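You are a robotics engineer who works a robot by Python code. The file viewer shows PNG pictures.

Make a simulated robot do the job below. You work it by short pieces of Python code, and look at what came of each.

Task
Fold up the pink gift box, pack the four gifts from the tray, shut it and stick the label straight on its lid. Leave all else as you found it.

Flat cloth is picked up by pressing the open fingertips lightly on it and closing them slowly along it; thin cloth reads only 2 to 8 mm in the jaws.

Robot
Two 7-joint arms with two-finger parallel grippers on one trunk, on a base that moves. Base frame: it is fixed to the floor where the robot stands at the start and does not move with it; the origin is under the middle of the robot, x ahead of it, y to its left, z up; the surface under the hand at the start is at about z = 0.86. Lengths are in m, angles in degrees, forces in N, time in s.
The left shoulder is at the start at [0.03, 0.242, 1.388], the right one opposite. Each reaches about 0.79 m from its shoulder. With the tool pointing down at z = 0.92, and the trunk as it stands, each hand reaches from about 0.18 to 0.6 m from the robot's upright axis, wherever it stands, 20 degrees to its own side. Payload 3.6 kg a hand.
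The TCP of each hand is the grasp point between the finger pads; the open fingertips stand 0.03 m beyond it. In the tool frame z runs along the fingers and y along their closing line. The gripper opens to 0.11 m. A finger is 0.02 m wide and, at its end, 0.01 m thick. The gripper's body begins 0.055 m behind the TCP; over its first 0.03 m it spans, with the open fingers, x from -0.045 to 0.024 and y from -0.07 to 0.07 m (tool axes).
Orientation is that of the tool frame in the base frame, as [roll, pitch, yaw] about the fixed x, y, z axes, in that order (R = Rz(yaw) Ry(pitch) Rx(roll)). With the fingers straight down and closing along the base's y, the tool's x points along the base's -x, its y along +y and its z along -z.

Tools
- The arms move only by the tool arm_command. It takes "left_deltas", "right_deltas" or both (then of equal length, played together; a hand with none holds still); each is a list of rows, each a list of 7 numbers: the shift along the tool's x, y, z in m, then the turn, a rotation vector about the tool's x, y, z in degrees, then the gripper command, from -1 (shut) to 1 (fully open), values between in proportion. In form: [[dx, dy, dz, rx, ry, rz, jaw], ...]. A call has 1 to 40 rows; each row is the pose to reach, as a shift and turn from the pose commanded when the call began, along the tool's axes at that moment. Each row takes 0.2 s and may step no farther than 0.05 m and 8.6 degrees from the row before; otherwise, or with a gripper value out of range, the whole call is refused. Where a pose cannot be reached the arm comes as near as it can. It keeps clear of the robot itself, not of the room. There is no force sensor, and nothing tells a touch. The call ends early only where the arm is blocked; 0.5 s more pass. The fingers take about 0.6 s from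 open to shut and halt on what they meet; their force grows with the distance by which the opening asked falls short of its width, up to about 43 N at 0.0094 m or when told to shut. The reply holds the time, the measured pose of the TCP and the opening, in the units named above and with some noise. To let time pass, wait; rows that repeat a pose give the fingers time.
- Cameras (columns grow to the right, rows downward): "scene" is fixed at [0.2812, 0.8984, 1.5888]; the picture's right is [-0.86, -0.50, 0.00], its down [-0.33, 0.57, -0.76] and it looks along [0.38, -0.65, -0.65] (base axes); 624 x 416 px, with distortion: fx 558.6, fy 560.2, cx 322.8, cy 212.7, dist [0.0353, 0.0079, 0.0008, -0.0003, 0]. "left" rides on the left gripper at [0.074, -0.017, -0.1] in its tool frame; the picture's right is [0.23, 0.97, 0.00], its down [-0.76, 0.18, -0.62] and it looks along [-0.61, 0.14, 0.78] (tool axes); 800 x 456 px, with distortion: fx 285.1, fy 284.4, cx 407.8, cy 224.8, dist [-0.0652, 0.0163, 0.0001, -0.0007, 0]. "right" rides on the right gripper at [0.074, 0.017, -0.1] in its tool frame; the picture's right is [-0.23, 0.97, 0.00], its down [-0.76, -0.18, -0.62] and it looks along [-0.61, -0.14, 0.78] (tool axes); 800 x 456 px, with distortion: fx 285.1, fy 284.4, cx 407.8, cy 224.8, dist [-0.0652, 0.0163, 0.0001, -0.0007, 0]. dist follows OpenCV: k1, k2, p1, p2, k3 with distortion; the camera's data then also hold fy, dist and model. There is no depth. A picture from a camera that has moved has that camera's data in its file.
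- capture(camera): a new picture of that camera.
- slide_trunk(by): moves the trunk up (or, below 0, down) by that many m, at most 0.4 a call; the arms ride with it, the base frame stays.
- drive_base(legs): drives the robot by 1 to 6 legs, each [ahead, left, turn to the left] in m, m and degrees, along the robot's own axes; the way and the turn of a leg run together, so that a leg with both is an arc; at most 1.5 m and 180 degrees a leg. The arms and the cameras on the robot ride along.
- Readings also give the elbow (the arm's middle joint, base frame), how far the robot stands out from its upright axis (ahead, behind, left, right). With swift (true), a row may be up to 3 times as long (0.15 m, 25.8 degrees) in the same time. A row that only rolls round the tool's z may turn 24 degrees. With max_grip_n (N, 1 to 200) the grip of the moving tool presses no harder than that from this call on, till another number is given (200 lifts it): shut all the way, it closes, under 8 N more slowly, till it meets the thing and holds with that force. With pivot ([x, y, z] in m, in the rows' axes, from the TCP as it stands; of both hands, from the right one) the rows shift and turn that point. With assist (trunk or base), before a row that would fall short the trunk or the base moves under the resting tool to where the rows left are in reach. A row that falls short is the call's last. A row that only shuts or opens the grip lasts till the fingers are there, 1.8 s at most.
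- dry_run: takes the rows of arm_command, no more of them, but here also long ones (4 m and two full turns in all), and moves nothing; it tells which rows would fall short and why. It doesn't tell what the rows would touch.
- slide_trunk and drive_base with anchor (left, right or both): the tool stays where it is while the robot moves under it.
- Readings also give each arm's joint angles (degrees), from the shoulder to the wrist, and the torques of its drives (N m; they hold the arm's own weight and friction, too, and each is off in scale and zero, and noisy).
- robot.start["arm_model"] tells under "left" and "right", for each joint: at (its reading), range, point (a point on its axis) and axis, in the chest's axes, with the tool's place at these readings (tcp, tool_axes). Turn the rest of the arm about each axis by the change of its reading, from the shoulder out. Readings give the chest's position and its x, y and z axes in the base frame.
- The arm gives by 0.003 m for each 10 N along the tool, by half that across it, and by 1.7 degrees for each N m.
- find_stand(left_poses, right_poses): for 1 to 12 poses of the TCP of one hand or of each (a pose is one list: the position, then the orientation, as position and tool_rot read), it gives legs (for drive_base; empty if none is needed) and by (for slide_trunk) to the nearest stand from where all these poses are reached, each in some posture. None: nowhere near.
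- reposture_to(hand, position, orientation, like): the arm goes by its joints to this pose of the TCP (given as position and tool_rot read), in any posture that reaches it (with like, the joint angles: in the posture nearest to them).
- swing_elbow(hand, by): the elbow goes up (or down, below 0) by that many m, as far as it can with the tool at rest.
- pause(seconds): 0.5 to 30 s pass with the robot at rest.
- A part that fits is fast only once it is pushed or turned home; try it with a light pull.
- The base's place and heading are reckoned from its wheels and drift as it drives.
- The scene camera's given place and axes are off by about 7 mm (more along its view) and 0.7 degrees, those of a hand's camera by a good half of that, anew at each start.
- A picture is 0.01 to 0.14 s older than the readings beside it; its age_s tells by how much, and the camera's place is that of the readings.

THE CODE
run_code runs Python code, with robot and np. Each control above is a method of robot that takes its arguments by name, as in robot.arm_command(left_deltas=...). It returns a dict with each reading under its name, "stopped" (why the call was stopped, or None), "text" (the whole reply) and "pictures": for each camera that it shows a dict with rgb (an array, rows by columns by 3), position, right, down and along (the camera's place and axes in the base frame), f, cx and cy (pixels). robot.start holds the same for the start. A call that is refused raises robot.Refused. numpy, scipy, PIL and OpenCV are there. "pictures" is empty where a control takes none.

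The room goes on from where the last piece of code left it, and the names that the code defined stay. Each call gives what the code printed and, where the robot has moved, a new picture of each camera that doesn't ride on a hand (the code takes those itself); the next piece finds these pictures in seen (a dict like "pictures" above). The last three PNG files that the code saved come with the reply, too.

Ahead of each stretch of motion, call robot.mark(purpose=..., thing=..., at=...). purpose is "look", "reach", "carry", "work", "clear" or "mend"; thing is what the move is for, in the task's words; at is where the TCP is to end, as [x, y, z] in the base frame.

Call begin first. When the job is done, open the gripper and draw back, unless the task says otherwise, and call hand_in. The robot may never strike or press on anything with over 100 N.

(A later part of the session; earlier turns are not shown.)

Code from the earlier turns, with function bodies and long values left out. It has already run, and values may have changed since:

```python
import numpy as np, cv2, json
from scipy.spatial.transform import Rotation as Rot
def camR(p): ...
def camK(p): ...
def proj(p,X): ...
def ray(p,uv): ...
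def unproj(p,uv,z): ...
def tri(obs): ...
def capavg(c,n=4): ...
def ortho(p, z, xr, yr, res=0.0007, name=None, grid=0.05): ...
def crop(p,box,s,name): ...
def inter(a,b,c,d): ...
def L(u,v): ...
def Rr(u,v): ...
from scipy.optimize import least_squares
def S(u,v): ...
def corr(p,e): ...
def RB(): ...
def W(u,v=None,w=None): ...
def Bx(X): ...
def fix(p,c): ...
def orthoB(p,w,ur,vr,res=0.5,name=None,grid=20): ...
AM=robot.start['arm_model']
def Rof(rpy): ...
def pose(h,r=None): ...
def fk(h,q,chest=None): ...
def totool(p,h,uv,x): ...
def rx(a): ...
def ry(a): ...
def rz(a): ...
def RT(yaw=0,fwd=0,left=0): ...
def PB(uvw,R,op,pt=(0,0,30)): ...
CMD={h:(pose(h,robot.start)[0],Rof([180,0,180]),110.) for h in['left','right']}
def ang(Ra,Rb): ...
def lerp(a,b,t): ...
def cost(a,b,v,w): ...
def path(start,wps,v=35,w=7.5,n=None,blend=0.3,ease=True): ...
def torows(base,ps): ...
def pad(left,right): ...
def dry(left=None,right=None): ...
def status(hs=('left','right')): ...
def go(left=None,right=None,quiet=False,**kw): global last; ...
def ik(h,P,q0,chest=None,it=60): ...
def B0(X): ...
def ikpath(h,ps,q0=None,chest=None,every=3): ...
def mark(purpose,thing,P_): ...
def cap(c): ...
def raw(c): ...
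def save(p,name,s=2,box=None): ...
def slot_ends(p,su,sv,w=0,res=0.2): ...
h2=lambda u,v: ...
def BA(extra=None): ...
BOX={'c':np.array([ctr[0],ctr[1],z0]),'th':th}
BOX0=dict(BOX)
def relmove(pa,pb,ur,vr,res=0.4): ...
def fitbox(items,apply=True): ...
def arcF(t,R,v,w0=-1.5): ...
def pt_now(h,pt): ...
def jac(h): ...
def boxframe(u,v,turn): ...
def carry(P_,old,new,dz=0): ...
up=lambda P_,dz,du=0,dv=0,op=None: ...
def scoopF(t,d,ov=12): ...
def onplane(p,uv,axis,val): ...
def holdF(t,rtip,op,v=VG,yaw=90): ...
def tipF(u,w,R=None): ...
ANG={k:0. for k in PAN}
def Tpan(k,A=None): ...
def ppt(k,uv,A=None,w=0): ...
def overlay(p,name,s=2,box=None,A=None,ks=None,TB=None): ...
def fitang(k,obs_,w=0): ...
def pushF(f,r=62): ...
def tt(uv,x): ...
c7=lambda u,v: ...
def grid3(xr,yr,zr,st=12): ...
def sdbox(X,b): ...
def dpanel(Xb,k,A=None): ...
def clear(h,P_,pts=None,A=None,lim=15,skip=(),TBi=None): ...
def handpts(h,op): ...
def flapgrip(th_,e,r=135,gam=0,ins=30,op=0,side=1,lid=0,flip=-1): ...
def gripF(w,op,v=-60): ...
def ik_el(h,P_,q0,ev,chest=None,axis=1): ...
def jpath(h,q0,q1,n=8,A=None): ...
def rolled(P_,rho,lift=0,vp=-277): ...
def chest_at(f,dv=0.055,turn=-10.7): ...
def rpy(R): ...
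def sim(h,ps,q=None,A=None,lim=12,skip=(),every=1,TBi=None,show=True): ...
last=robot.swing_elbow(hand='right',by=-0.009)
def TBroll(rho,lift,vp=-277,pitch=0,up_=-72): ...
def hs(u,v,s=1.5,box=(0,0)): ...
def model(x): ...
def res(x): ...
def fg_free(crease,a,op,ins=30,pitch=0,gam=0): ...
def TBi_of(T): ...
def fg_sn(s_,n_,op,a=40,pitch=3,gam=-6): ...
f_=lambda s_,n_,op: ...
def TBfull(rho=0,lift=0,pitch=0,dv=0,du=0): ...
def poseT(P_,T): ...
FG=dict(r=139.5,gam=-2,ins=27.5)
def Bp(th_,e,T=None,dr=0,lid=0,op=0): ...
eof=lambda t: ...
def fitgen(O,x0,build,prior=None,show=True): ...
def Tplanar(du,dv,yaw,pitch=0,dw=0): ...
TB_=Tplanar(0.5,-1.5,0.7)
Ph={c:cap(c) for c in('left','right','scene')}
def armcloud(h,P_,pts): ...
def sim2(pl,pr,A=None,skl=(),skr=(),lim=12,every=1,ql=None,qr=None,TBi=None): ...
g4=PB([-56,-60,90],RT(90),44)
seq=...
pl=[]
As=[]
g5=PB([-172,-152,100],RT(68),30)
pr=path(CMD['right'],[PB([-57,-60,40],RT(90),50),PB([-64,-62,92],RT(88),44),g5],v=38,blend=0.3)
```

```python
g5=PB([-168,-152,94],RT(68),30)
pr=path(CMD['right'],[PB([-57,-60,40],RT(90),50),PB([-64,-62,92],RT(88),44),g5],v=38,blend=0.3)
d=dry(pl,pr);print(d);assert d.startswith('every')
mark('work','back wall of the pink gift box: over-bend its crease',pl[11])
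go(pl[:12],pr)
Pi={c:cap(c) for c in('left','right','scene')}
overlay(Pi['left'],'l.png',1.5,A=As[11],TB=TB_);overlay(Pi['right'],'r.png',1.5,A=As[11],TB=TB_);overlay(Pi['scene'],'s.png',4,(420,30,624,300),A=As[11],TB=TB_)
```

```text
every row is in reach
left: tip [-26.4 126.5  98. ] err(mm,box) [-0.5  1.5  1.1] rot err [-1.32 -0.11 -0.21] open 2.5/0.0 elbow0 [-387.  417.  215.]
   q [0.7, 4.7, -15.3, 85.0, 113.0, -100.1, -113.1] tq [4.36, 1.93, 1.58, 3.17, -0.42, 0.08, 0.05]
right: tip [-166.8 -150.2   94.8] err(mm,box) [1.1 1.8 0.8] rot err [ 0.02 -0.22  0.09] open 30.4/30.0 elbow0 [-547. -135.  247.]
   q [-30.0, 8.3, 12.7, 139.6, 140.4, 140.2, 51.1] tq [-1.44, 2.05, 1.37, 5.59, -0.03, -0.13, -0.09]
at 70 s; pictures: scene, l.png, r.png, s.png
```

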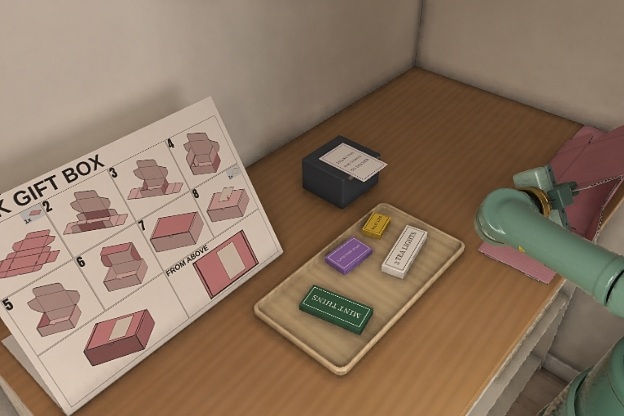

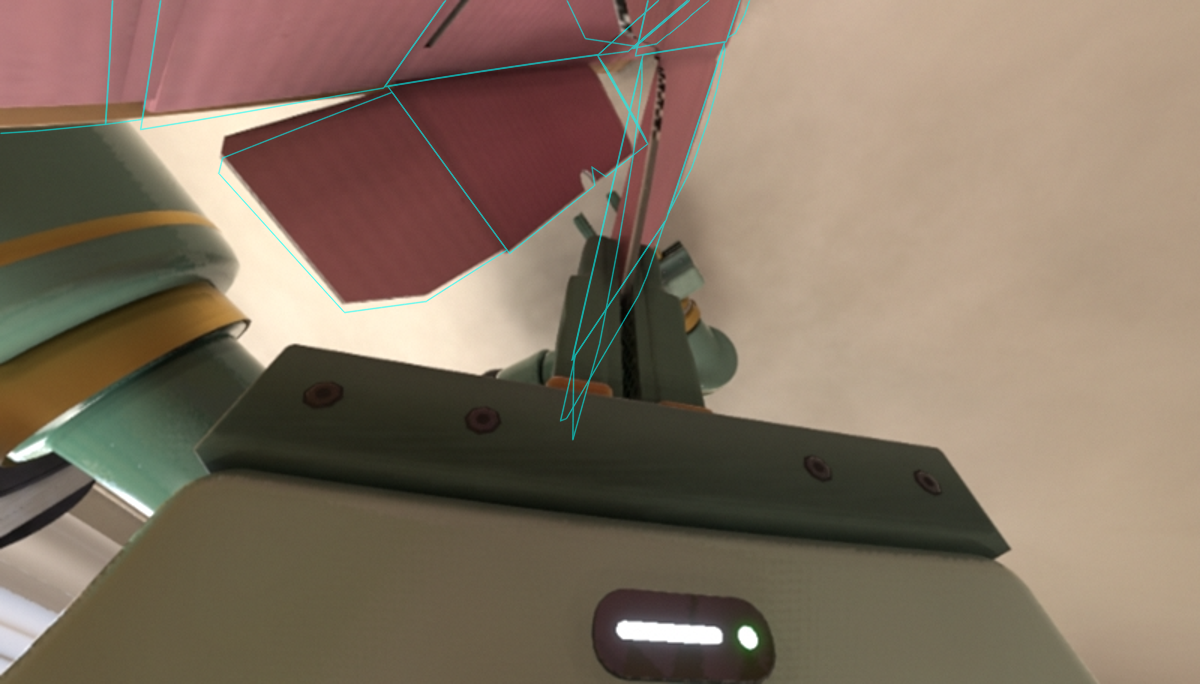

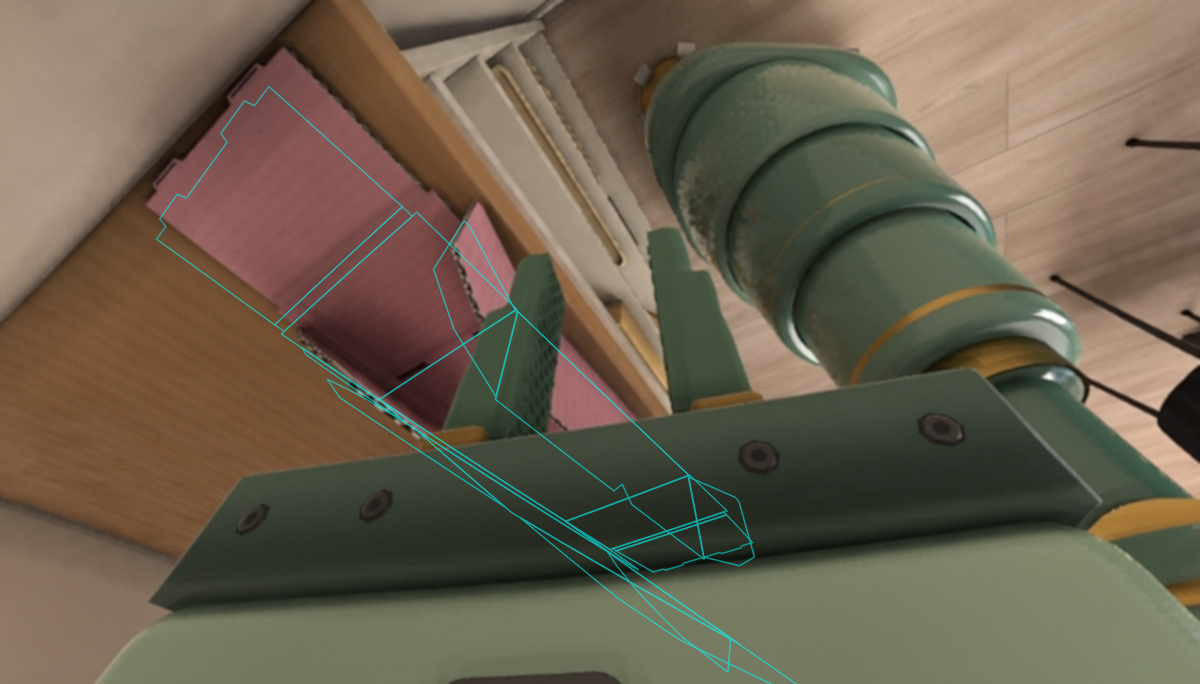

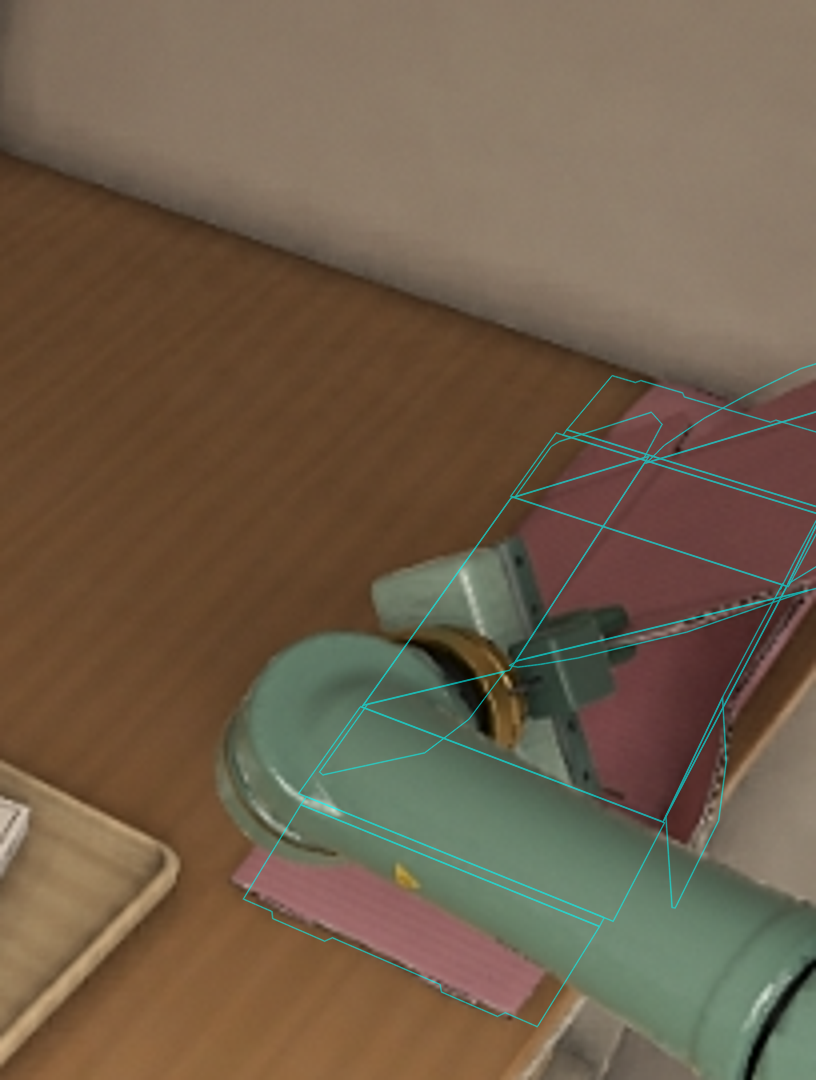

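```python
S4=lambda u,v:hs(u,v,4,(420,30))
O=[(Pi['right'],'iR',(-65.5,-273.5),hs(283,49)),(Pi['right'],'iR',(65.5,-273.5),hs(147,206)),(Pi['right'],'oR',(-72.7,-191.6),hs(430,190)),
   (Pi['left'],'base',(-52,106.6),hs(428,45)),(Pi['left'],'oL',(-72.7,191.6),hs(150,112)),(Pi['left'],'F',(-148.8,110.8),hs(508,250)),(Pi['left'],'F',(-72,110.8),hs(390,90)),(Pi['left'],'F',(-148.8,-110.8),hs(633,152)),(Pi['left'],'F',(-72,-110.8),hs(588,65)),
   (Pi['scene'],'iL',(65.5,273.5),S4(233,881)),(Pi['scene'],'iL',(-65.5,273.5),S4(515,1015)),(Pi['scene'],'iR',(65.5,-273.5),S4(655,381))]
def T6(du,dv,yaw,pitch=0,roll=0,dw=0):
    return lambda X:(X@(rz(yaw)@ry(pitch)@rx(roll)).T)+[du,dv,dw]
x=fitgen(O,[0,0,-4,0,0,0,88,0,0],lambda x:(dict(As[11],F=x[6],oR=x[7],oL=x[8]),T6(*x[:6])),lambda x:[0.3*x[7],0.3*x[8],0.3*x[3]])
T4=T6(*x[:6]);A4=dict(As[11],F=x[6],oR=x[7],oL=x[8])
tip=pt_now('left',(0,0,30));t,R=pose('left');Rb=RB().T@R
def res(y):
    A=dict(A4,B=y[0],lid=y[1],dL=y[2]);Rk,tk=Tpan('dL',A);o=T4(np.zeros((1,3)))[0];M=(T4(np.eye(3))-o).T
    n=M@Rk[:,2]
    return np.r_[T4(ppt('dL',(72+y[3],102.5+y[4]),A,-1))[0]-tip,57*np.cross(n,Rb[:,1]),0.3*(y[3]-139),0.3*(y[4]-27.5)]
s=least_squares(res,[140,0,-20,139,27.5]);print(s.x.round(1),s.fun.round(1))
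A4.update(B=s.x[0],lid=s.x[1],dL=s.x[2])
overlay(Pi['left'],'l.png',1.5,A=A4,TB=T4);overlay(Pi['right'],'r.png',1.5,A=A4,TB=T4);overlay(Pi['scene'],'s.png',4,(420,30,624,300),A=A4,TB=T4)
```

```text
[-6.1 -8.3 -2.4  0.3 -0.1 -0.5 86.5  1.  -0.7] res [-0.2 -0.2  0.7  0.3  1.4  0.8 -1.   2.1  0.8 -0.5  0.1  1.2  1.  -3.4
  1.1  0.1 -0.9 -0.1  0.4  0.6  1.   0.6 -0.  -1.5  0.3 -0.2  0.1]
[138.8   1.1 -17.5 138.8  32.5] [-0.  -0.5  0.  -0.1  0.   0.1 -0.1  1.5]
at 70 s; pictures: l.png, r.png, s.png
```

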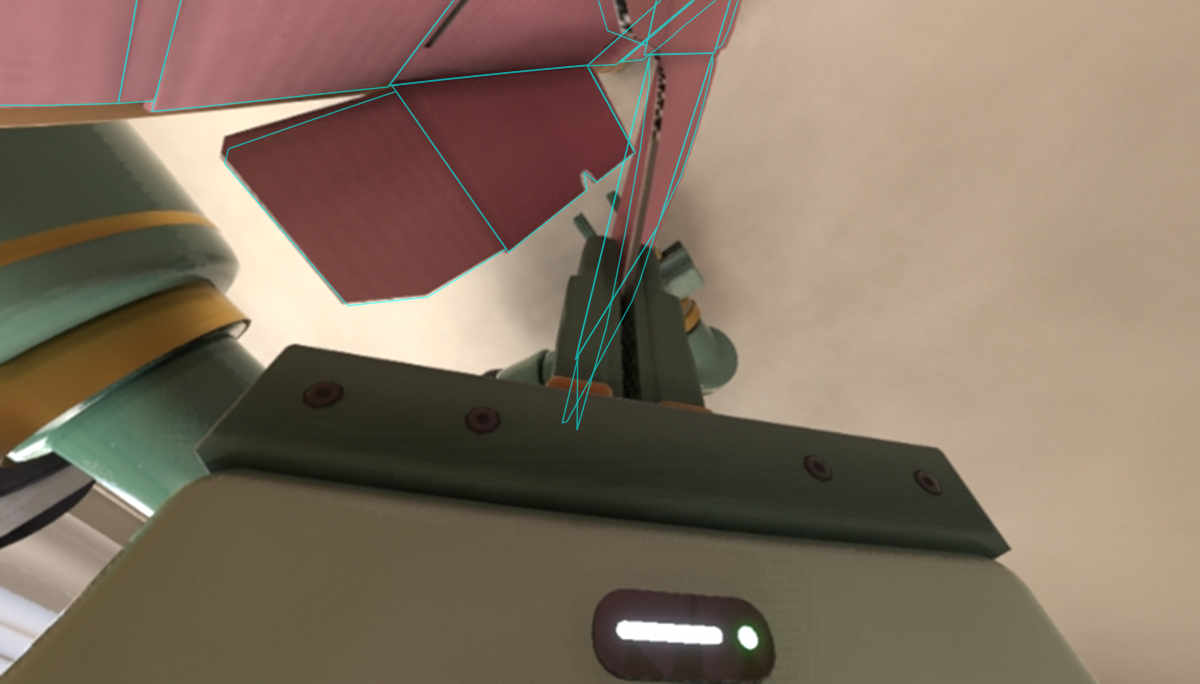

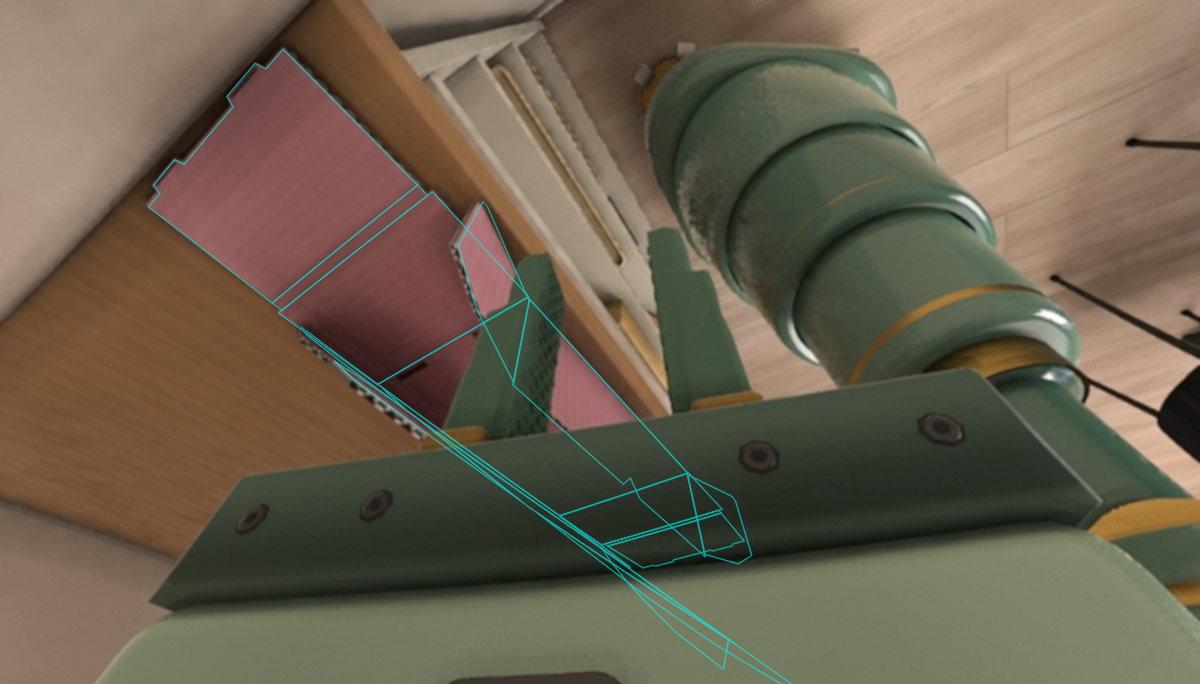

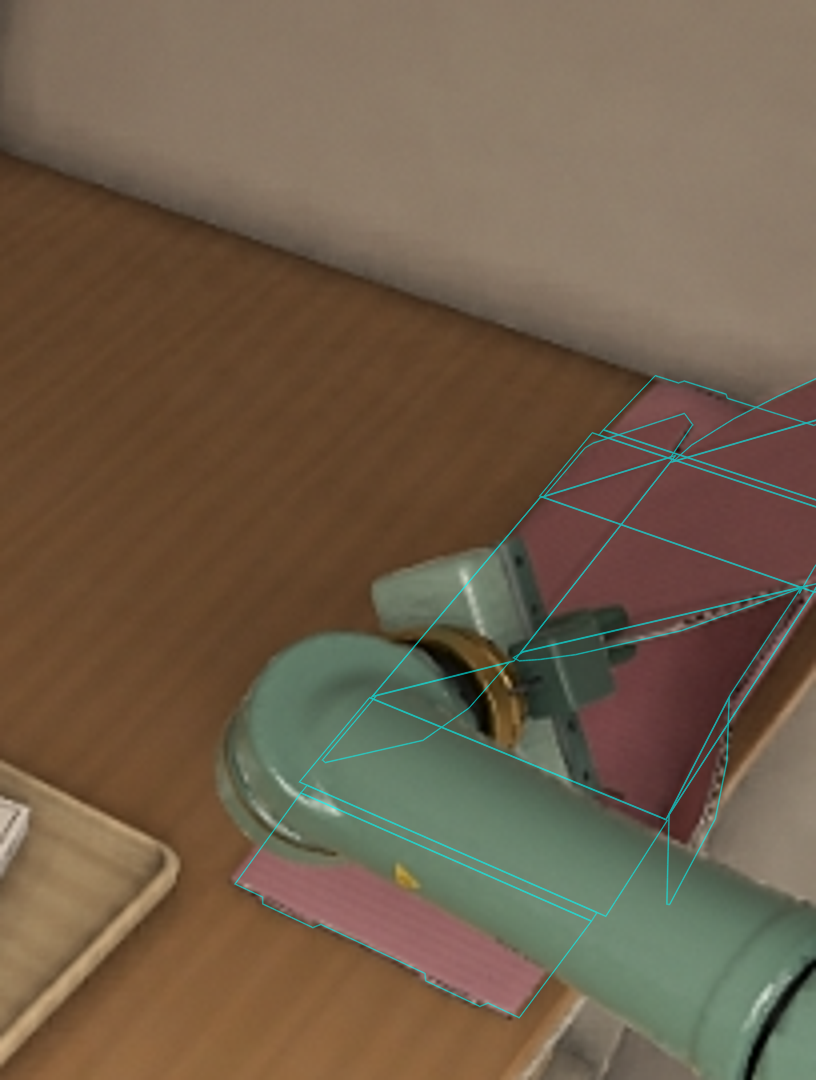

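```python
def setbox(du,dv,yaw):
    BOX['c']=W(du,dv,0);BOX['th']=BOX['th']+np.radians(yaw);print('BOX in B0',B0(BOX['c']).round(1),round(np.degrees(BOX['th']-BOX0['th']),2))
setbox(x[0],x[1],x[2]);ANG['F']=86.5
def rot_about(P_,p,axis,deg):
    "p, axis in box coords"
    Rr_=Rot.from_rotvec(RB()@np.array(axis,float)*np.radians(deg)).as_matrix();c=W(p);return (c+Rr_@(P_[0]-c),Rr_@P_[1],P_[2])
C0=CMD['left'];A4=dict(ANG,B=137,lid=3.5,dL=-17.5)
Rk,tk=Tpan('lid',A4);dpt=Rk@[211,102.5,-1]+tk;dax=Rk@[1,0,0]
def Brel(th_,e,dr=0,op=0,dlid=0):
    P_=rot_about(C0,dpt,dax,e+17.5);P_=(P_[0]+RB()@dax*dr/1000,P_[1],op)
    P_=rot_about(P_,Rk@[149.5,0,0]+tk,[0,-1,0],dlid)
    return rot_about(P_,[72,0,-1],[0,-1,0],th_-137),dict(ANG,B=th_,lid=3.5+dlid,dL=e)
seq=[(140,-18.5,0,0),(144,-20,0,0),(147.5,-21,0,0),(149.5,-21.5,0,0),(149.5,-21.5,0,0),(146,-20.5,0,0),(139,-18,0.5,0),(131,-16,1,-0.5),(123,-13,1.5,-1),(115,-10,2,-1.5),(107,-7,2.5,-2),(99,-4,3,-2.5),(92,-1.5,3.5,-3),(87.5,0,4,-3.5),(86.5,0,4,-3.5)]
pl=[];As=[]
for th_,e,dr,dl in seq:
    P_,A=Brel(th_,e,dr,0,dl);pl.append(P_);As.append(A)
pl.append(up(pl[-1],0,op=40));As.append(As[-1])
gh=PB([-78,-58,96],RT(90,fwd=3),30)
pr=[CMD['right']]*9+path(CMD['right'],[gh],n=7)
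sim2(pl,pr,As,skl=[(a_,'dL') for a_ in('f+','f-')],lim=14)
print(dry(pl,pr))
```

```text
BOX in B0 [-117.4    5.2    0. ] 2.63
 0 |L [-30 132  92] e0 dq4 m27j2 el417 {} |R [-156 -150   94] e0 dq1 m5j4 el-133 {} hh270
 1 |L [-36 132  85] e0 dq3 m27j2 el415 {} |R [-156 -150   94] e0 dq0 m5j4 el-133 {} hh269
 2 |L [-40 132  79] e0 dq3 m26j2 el412 {} |R [-156 -150   94] e0 dq0 m5j4 el-133 {} hh269
 3 |L [-43 132  75] e0 dq2 m26j2 el411 {} |R [-156 -150   94] e0 dq0 m5j4 el-133 {} hh270
 4 |L [-43 132  75] e0 dq0 m26j2 el411 {} |R [-156 -150   94] e0 dq0 m5j4 el-133 {} hh270
 5 |L [-38 132  81] e0 dq4 m27j2 el413 {} |R [-156 -150   94] e0 dq0 m5j4 el-133 {} hh269
 6 |L [-29 132  93] e0 dq6 m27j2 el417 {} |R [-156 -150   94] e0 dq0 m5j4 el-133 {'body:tuck': 13} hh270
 7 |L [-15 133 106] e0 dq8 m28j2 el420 {} |R [-156 -150   94] e0 dq0 m5j4 el-133 {} hh272
 8 |L [ -1 133 117] e0 dq7 m28j2 el422 {} |R [-156 -150   94] e0 dq0 m5j4 el-133 {} hh277
 9 |L [ 15 133 126] e0 dq6 m28j2 el422 {} |R [-149 -142   94] e0 dq3 m5j4 el-136 {} hh269
10 |L [ 32 133 133] e0 dq6 m28j2 el421 {} |R [-136 -126   95] e0 dq5 m6j4 el-140 {} hh251
11 |L [ 50 133 137] e0 dq6 m28j2 el421 {} |R [-122 -111   95] e0 dq5 m6j4 el-143 {} hh234
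12 |L [ 67 133 139] e0 dq6 m28j2 el420 {} |R [-109  -95   95] e0 dq4 m8j4 el-145 {} hh217
13 |L [ 77 133 140] e0 dq4 m28j2 el420 {} |R [-96 -80  96] e0 dq4 m9j4 el-146 {} hh200
14 |L [ 80 133 140] e0 dq1 m28j2 el420 {} |R [-83 -64  96] e0 dq4 m11j4 el-145 {} hh180
15 |L [ 80 133 140] e0 dq0 m28j2 el420 {} |R [-78 -58  96] e0 dq1 m11j4 el-144 {} hh163
every row is in reach
at 70 s; pictures: scene
```

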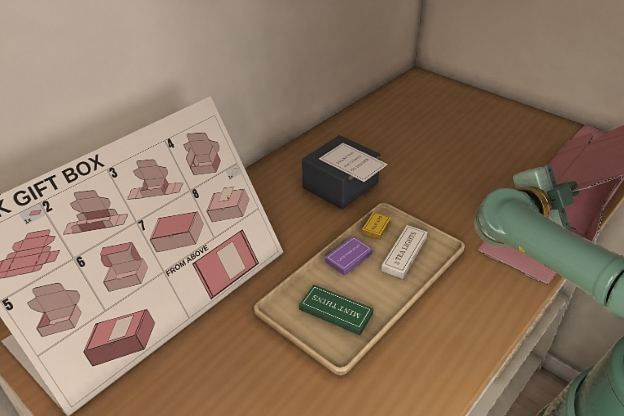

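```python
mark('work','back wall of the pink gift box: over-bend its crease',pl[4])
go(pl[:5])
Pj={c:cap(c) for c in('left','right','scene')}
Aj=dict(As[4],eBL=-15,eBR=-15)
overlay(Pj['left'],'l.png',1.5,A=Aj);overlay(Pj['right'],'r.png',3,(60,0,460,320),A=Aj);overlay(Pj['scene'],'s.png',4,(420,30,624,300),A=Aj)
```

```text
left: tip [-42.6 132.3  81.1] err(mm,box) [-0.1  0.7  5.4] rot err [-2.06 -1.25  0.53] open 3.1/0.0 elbow0 [-413.  412.  212.]
   q [-4.2, 3.4, -14.2, 89.8, 104.3, -97.2, -126.1] tq [-0.1, 4.61, 0.32, -0.39, -2.31, -1.15, 0.28]
at 73 s; pictures: scene, l.png, r.png, s.png
```

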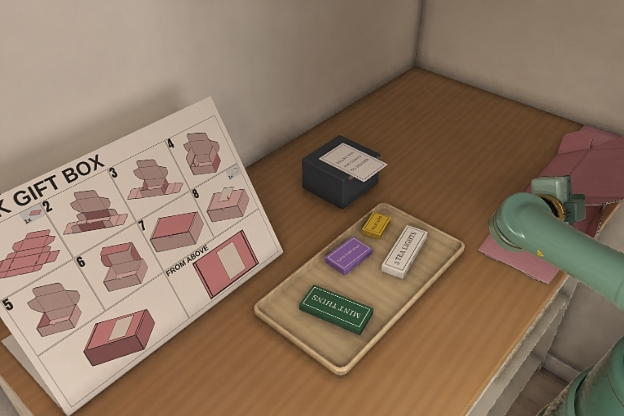

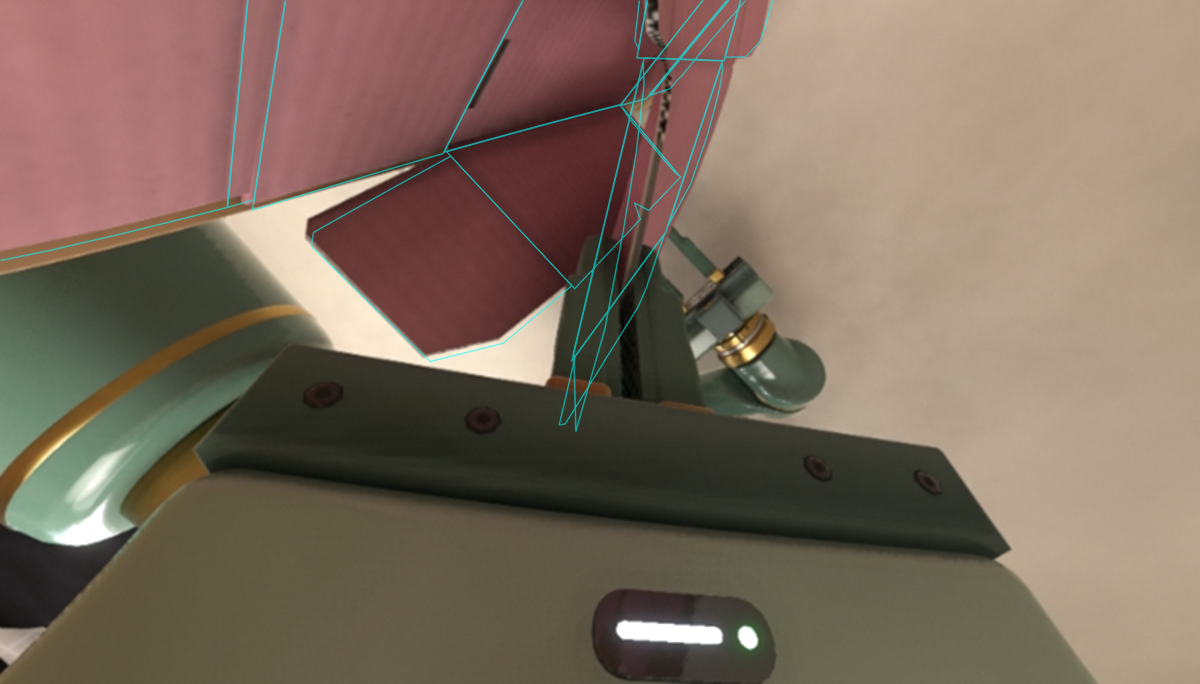

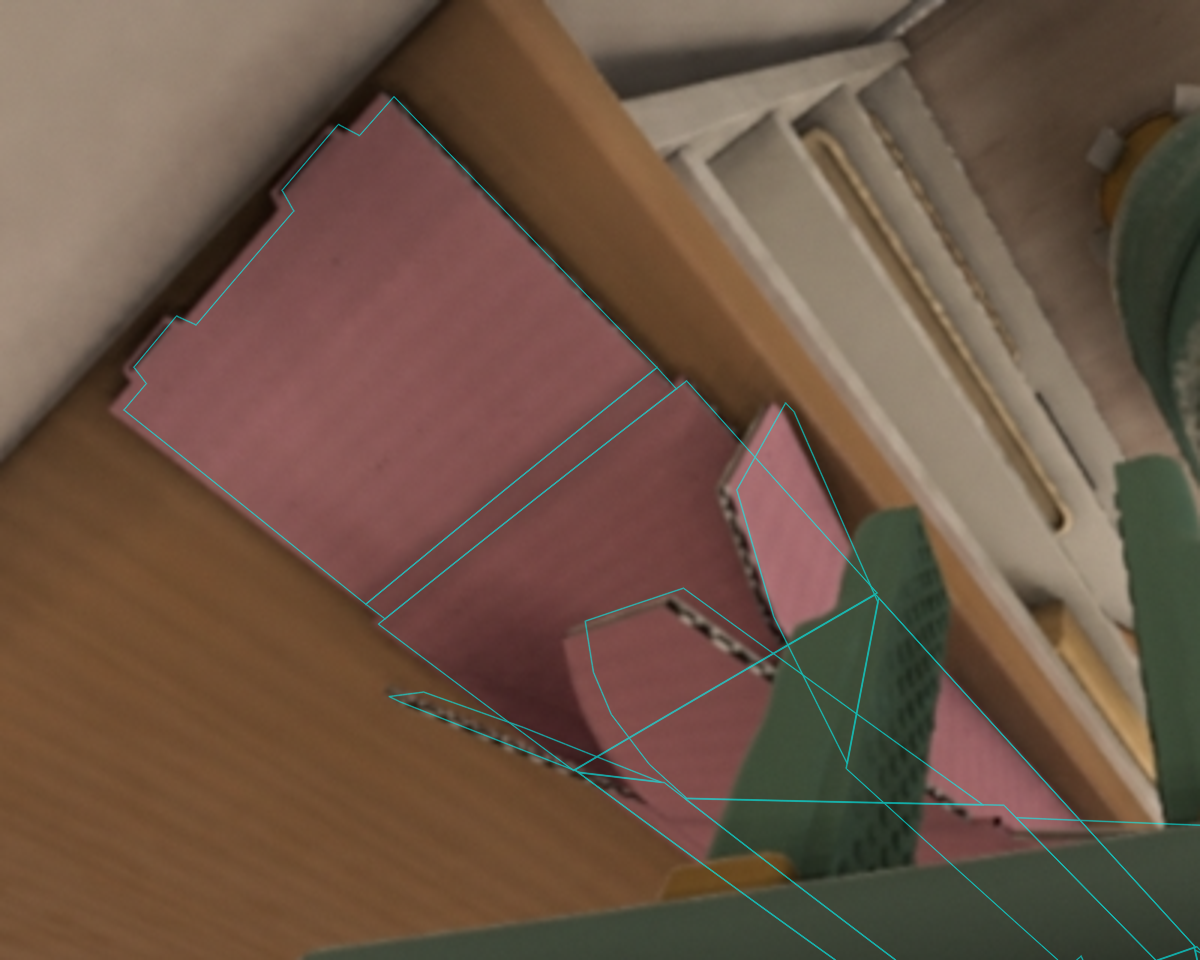

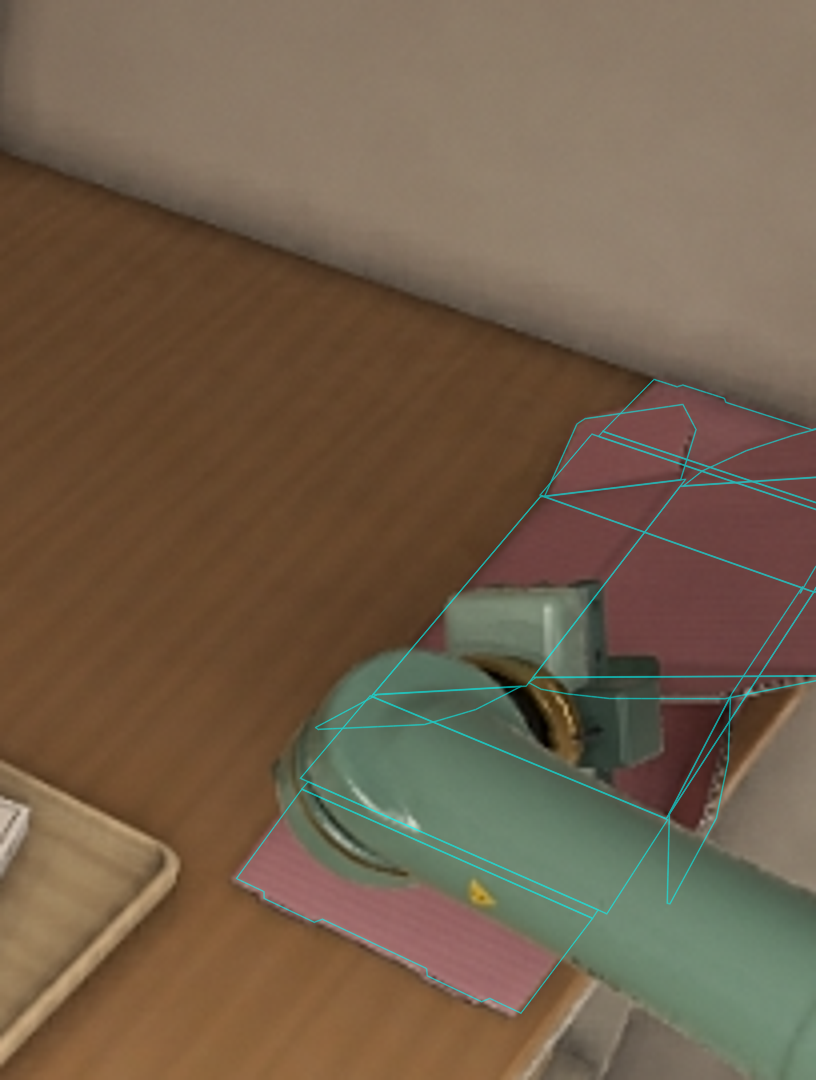

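```python
seq=[(146,-20.5,0,0),(139,-18,0.5,0),(131,-16,1,-0.5),(123,-13,1.5,-1),(115,-10,2,-1.5),(107,-7,2.5,-2),(99,-4,3,-2.5),(92,-1.5,3.5,-3),(87,0,4,-3.5),(85,0,4,-3.5)]
pl=[];As=[]
for th_,e,dr,dl in seq:
    P_,A=Brel(th_,e,dr,0,dl);pl.append(P_);As.append(A)
pl.append(up(pl[-1],0,op=40));As.append(As[-1])
pr=[CMD['right']]*4+path(CMD['right'],[gh],n=7)
d=dry(pl,pr);print(d);assert d.startswith('every')
mark('clear','back wall of the pink gift box',pl[-1])
go(pl,pr)
Pk={c:cap(c) for c in('left','right','scene')}
ANG.update(B=84,eBL=-8,eBR=-8)
overlay(Pk['left'],'l.png',1.5);overlay(Pk['right'],'r.png',1.5);overlay(Pk['scene'],'s.png',4,(420,30,624,300))
```

```text
every row is in reach
Traceback (most recent call last):
  File "code76", line 9, in <module>
    go(pl,pr)
    ~~^^^^^^^
  File "code10", line 64, in go
    last=robot.arm_command(**a,**kw);LOG.append(last['text'])
Refused: row 3 steps farther than a row can; nothing moved
at 73 s; pictures: scene
```

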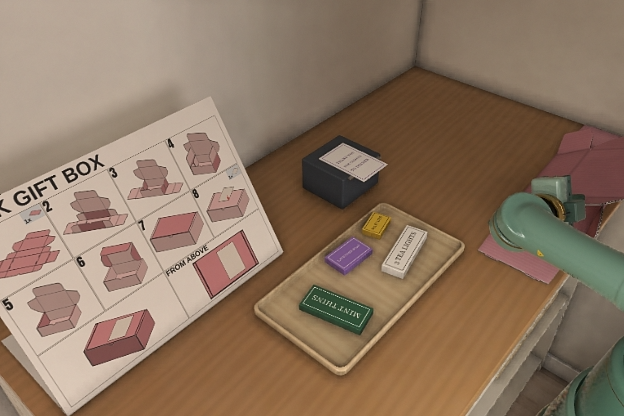

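```python
def steps(start,ps):
    K=[start]+list(ps)
    return np.array([(np.linalg.norm(K[i+1][0]-K[i][0])*1000,np.degrees(Rot.from_matrix(K[i][1].T@K[i+1][1]).magnitude())) for i in range(len(ps))])
sq=np.array(seq[::-1])
ths=[146,140,133,126,119,112,105,98,91.5,87,85]
pl=[];As=[]
for th_ in ths:
    P_,A=Brel(th_,*[np.interp(th_,sq[:,0],sq[:,j]) for j in(1,2)],0,np.interp(th_,sq[:,0],sq[:,3]));pl.append(P_);As.append(A)
pl.append(up(pl[-1],0,op=40));As.append(As[-1])
pr=[CMD['right']]*5+path(CMD['right'],[gh],n=7)
print(steps(CMD['left'],pl).max(0),steps(CMD['right'],pr).max(0))
mark('clear','back wall of the pink gift box',pl[-1])
go(pl,pr)
Pk={c:cap(c) for c in('left','right','scene')}
ANG.update(B=84,eBL=-8,eBR=-8)
overlay(Pk['left'],'l.png',1.5);overlay(Pk['right'],'r.png',1.5);overlay(Pk['scene'],'s.png',4,(420,30,624,300))
```

```text
[15.48630021  7.88903808] [20.11736263  3.33771727]
left: tip [ 82.4 133.6 139.4] err(mm,box) [-0.9  0.4 -0.2] rot err [ 0.05  0.25 -0.3 ] open 40.1/40.0 elbow0 [-316.  424.  226.]
   q [14.1, 5.6, -17.0, 67.6, 128.7, -89.8, -69.2] tq [7.89, 1.35, 2.15, 4.83, 0.8, 0.29, -0.21]
right: tip [-77.5 -56.6  97.6] err(mm,box) [0.5 1.3 1.6] rot err [0.1  0.   0.05] open 30.4/30.0 elbow0 [-461. -149.  221.]
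   q [-13.3, 13.3, -13.3, 133.0, 130.2, 146.5, 48.9] tq [1.66, 0.59, 1.34, 5.52, 0.05, -0.13, -0.08]
at 76 s; pictures: scene, l.png, r.png, s.png
```

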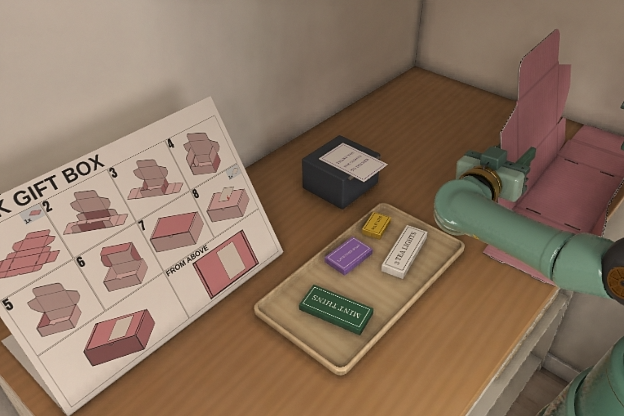

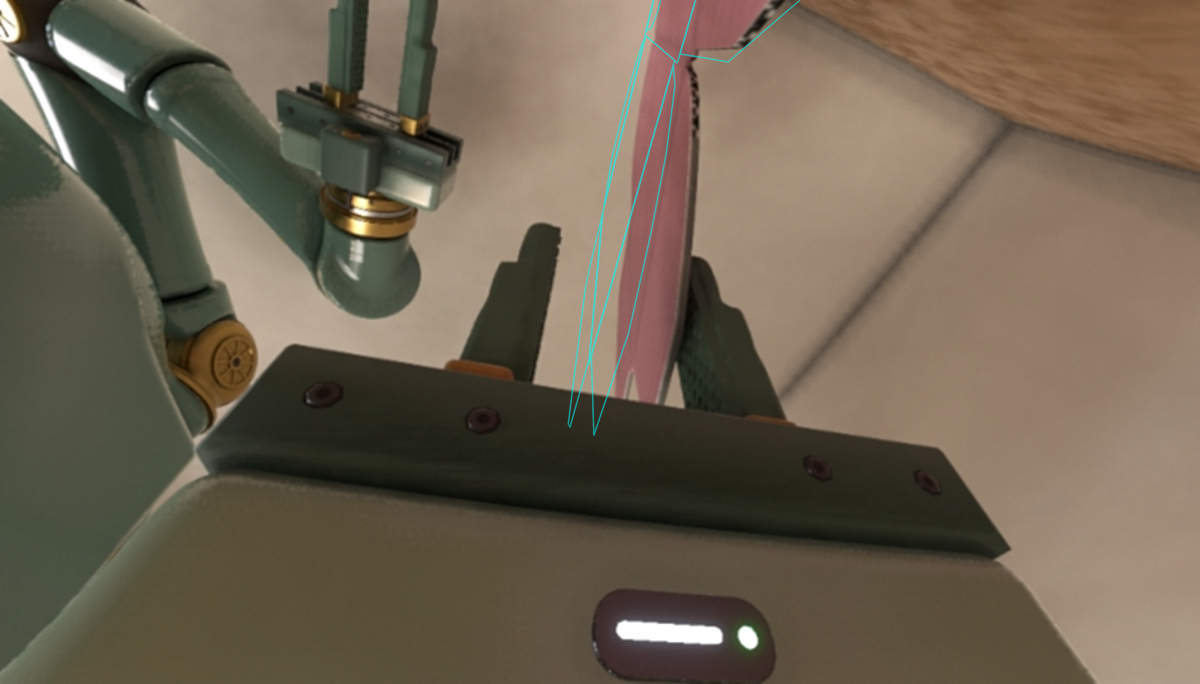

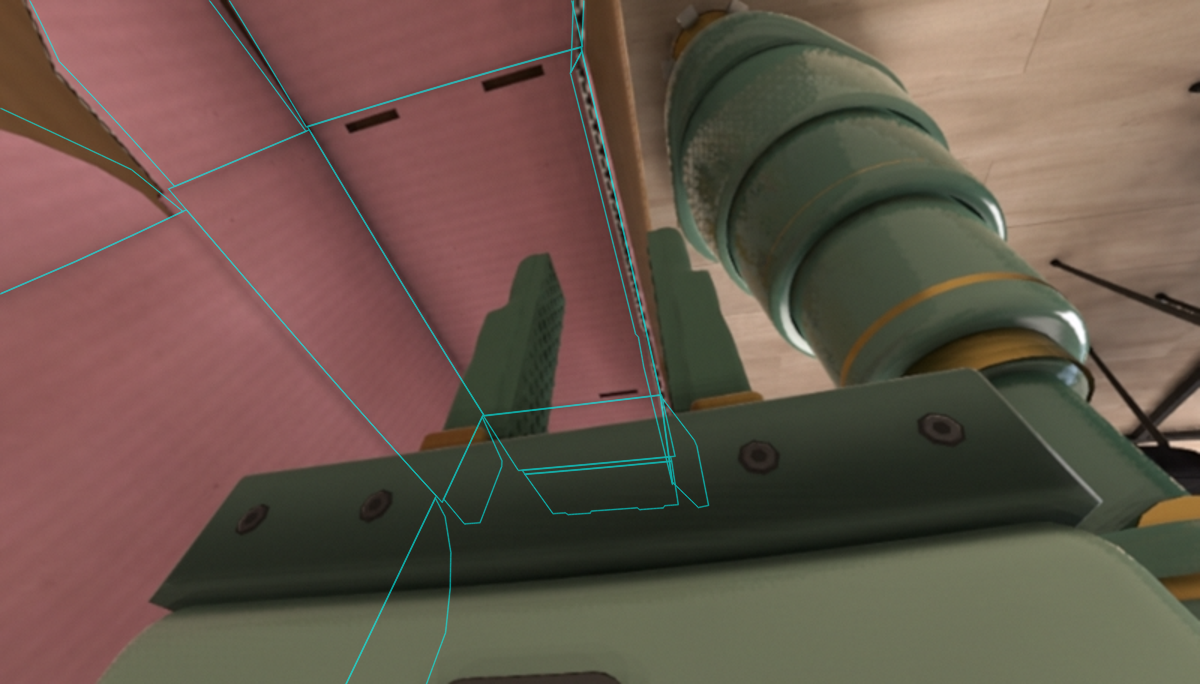

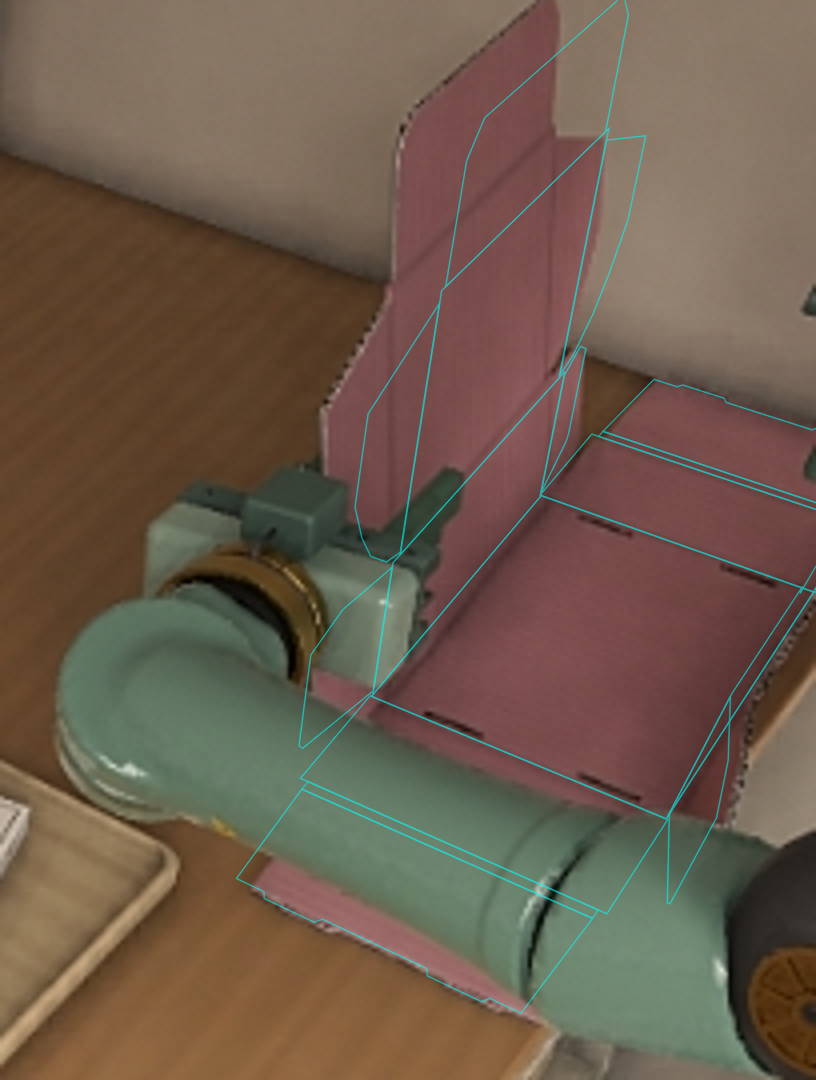

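```python
O=[(Pk['right'],'base',(-52,-106.6),hs(543,71)),(Pk['right'],'base',(-23,-106.6),hs(484,86)),(Pk['right'],'base',(23,-106.6),hs(398,114)),(Pk['right'],'base',(52,-106.6),hs(347,128)),
   (Pk['right'],'base',(-52,106.6),hs(637,391)),(Pk['right'],'base',(-23,106.6),hs(600,394)),(Pk['right'],'B',(149.5,-102.5),hs(172,215)),
   (Pk['scene'],'lid',(287,98),S4(393,283)),(Pk['scene'],'lid',(287,-98),S4(554,130)),(Pk['scene'],'dR',(258.3,-171),S4(606,136)),(Pk['scene'],'dL',(258.3,171),S4(323,410)),
   (Pk['scene'],'base',(52,106.6),S4(426,714)),(Pk['scene'],'base',(23,106.6),S4(482,735)),(Pk['scene'],'base',(-23,106.6),S4(580,776)),(Pk['scene'],'base',(-52,106.6),S4(640,798)),
   (Pk['left'],'B',(149.5,102.5),hs(690,62)),(Pk['left'],'eBL',(144.3,152.6),hs(740,47))]
x=fitgen(O,[0,0,0,80,0,0,0,-8],lambda x:(dict(ANG,B=x[3],lid=x[4],dL=x[5],dR=x[6],eBL=x[7]),T6(*x[:3])))
A5=dict(ANG,B=x[3],lid=x[4],dL=x[5],dR=x[6],eBL=x[7]);T5=T6(*x[:3])
print(clear('left',pose('left')+(40,),None,A5,25,TBi=TBi_of(T5)))
overlay(Pk['left'],'l.png',1.5,A=A5,TB=T5);overlay(Pk['right'],'r.png',1.5,A=A5,TB=T5);overlay(Pk['scene'],'s.png',4,(420,30,624,300),A=A5,TB=T5)
```

```text
[-3.5 -0.6  1.4 75.7  1.8 -2.5  4.4 -5.5] res [-0.7 -2.2 -0.4 -0.3  0.  -0.9  1.2  0.6  1.9 -0.7  1.5  0.7  1.6  0.9
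  0.9  0.  -0.9 -0.6  0.1 -0.9 -0.   0.  -0.1 -0.6  0.4 -0.1 -0.3 -0.9
  0.2 -0.2  1.1 -1.2 -0.6  4.6]
{'f+:dL': 0, 'cam:tray': 21}
at 76 s; pictures: l.png, r.png, s.png
```

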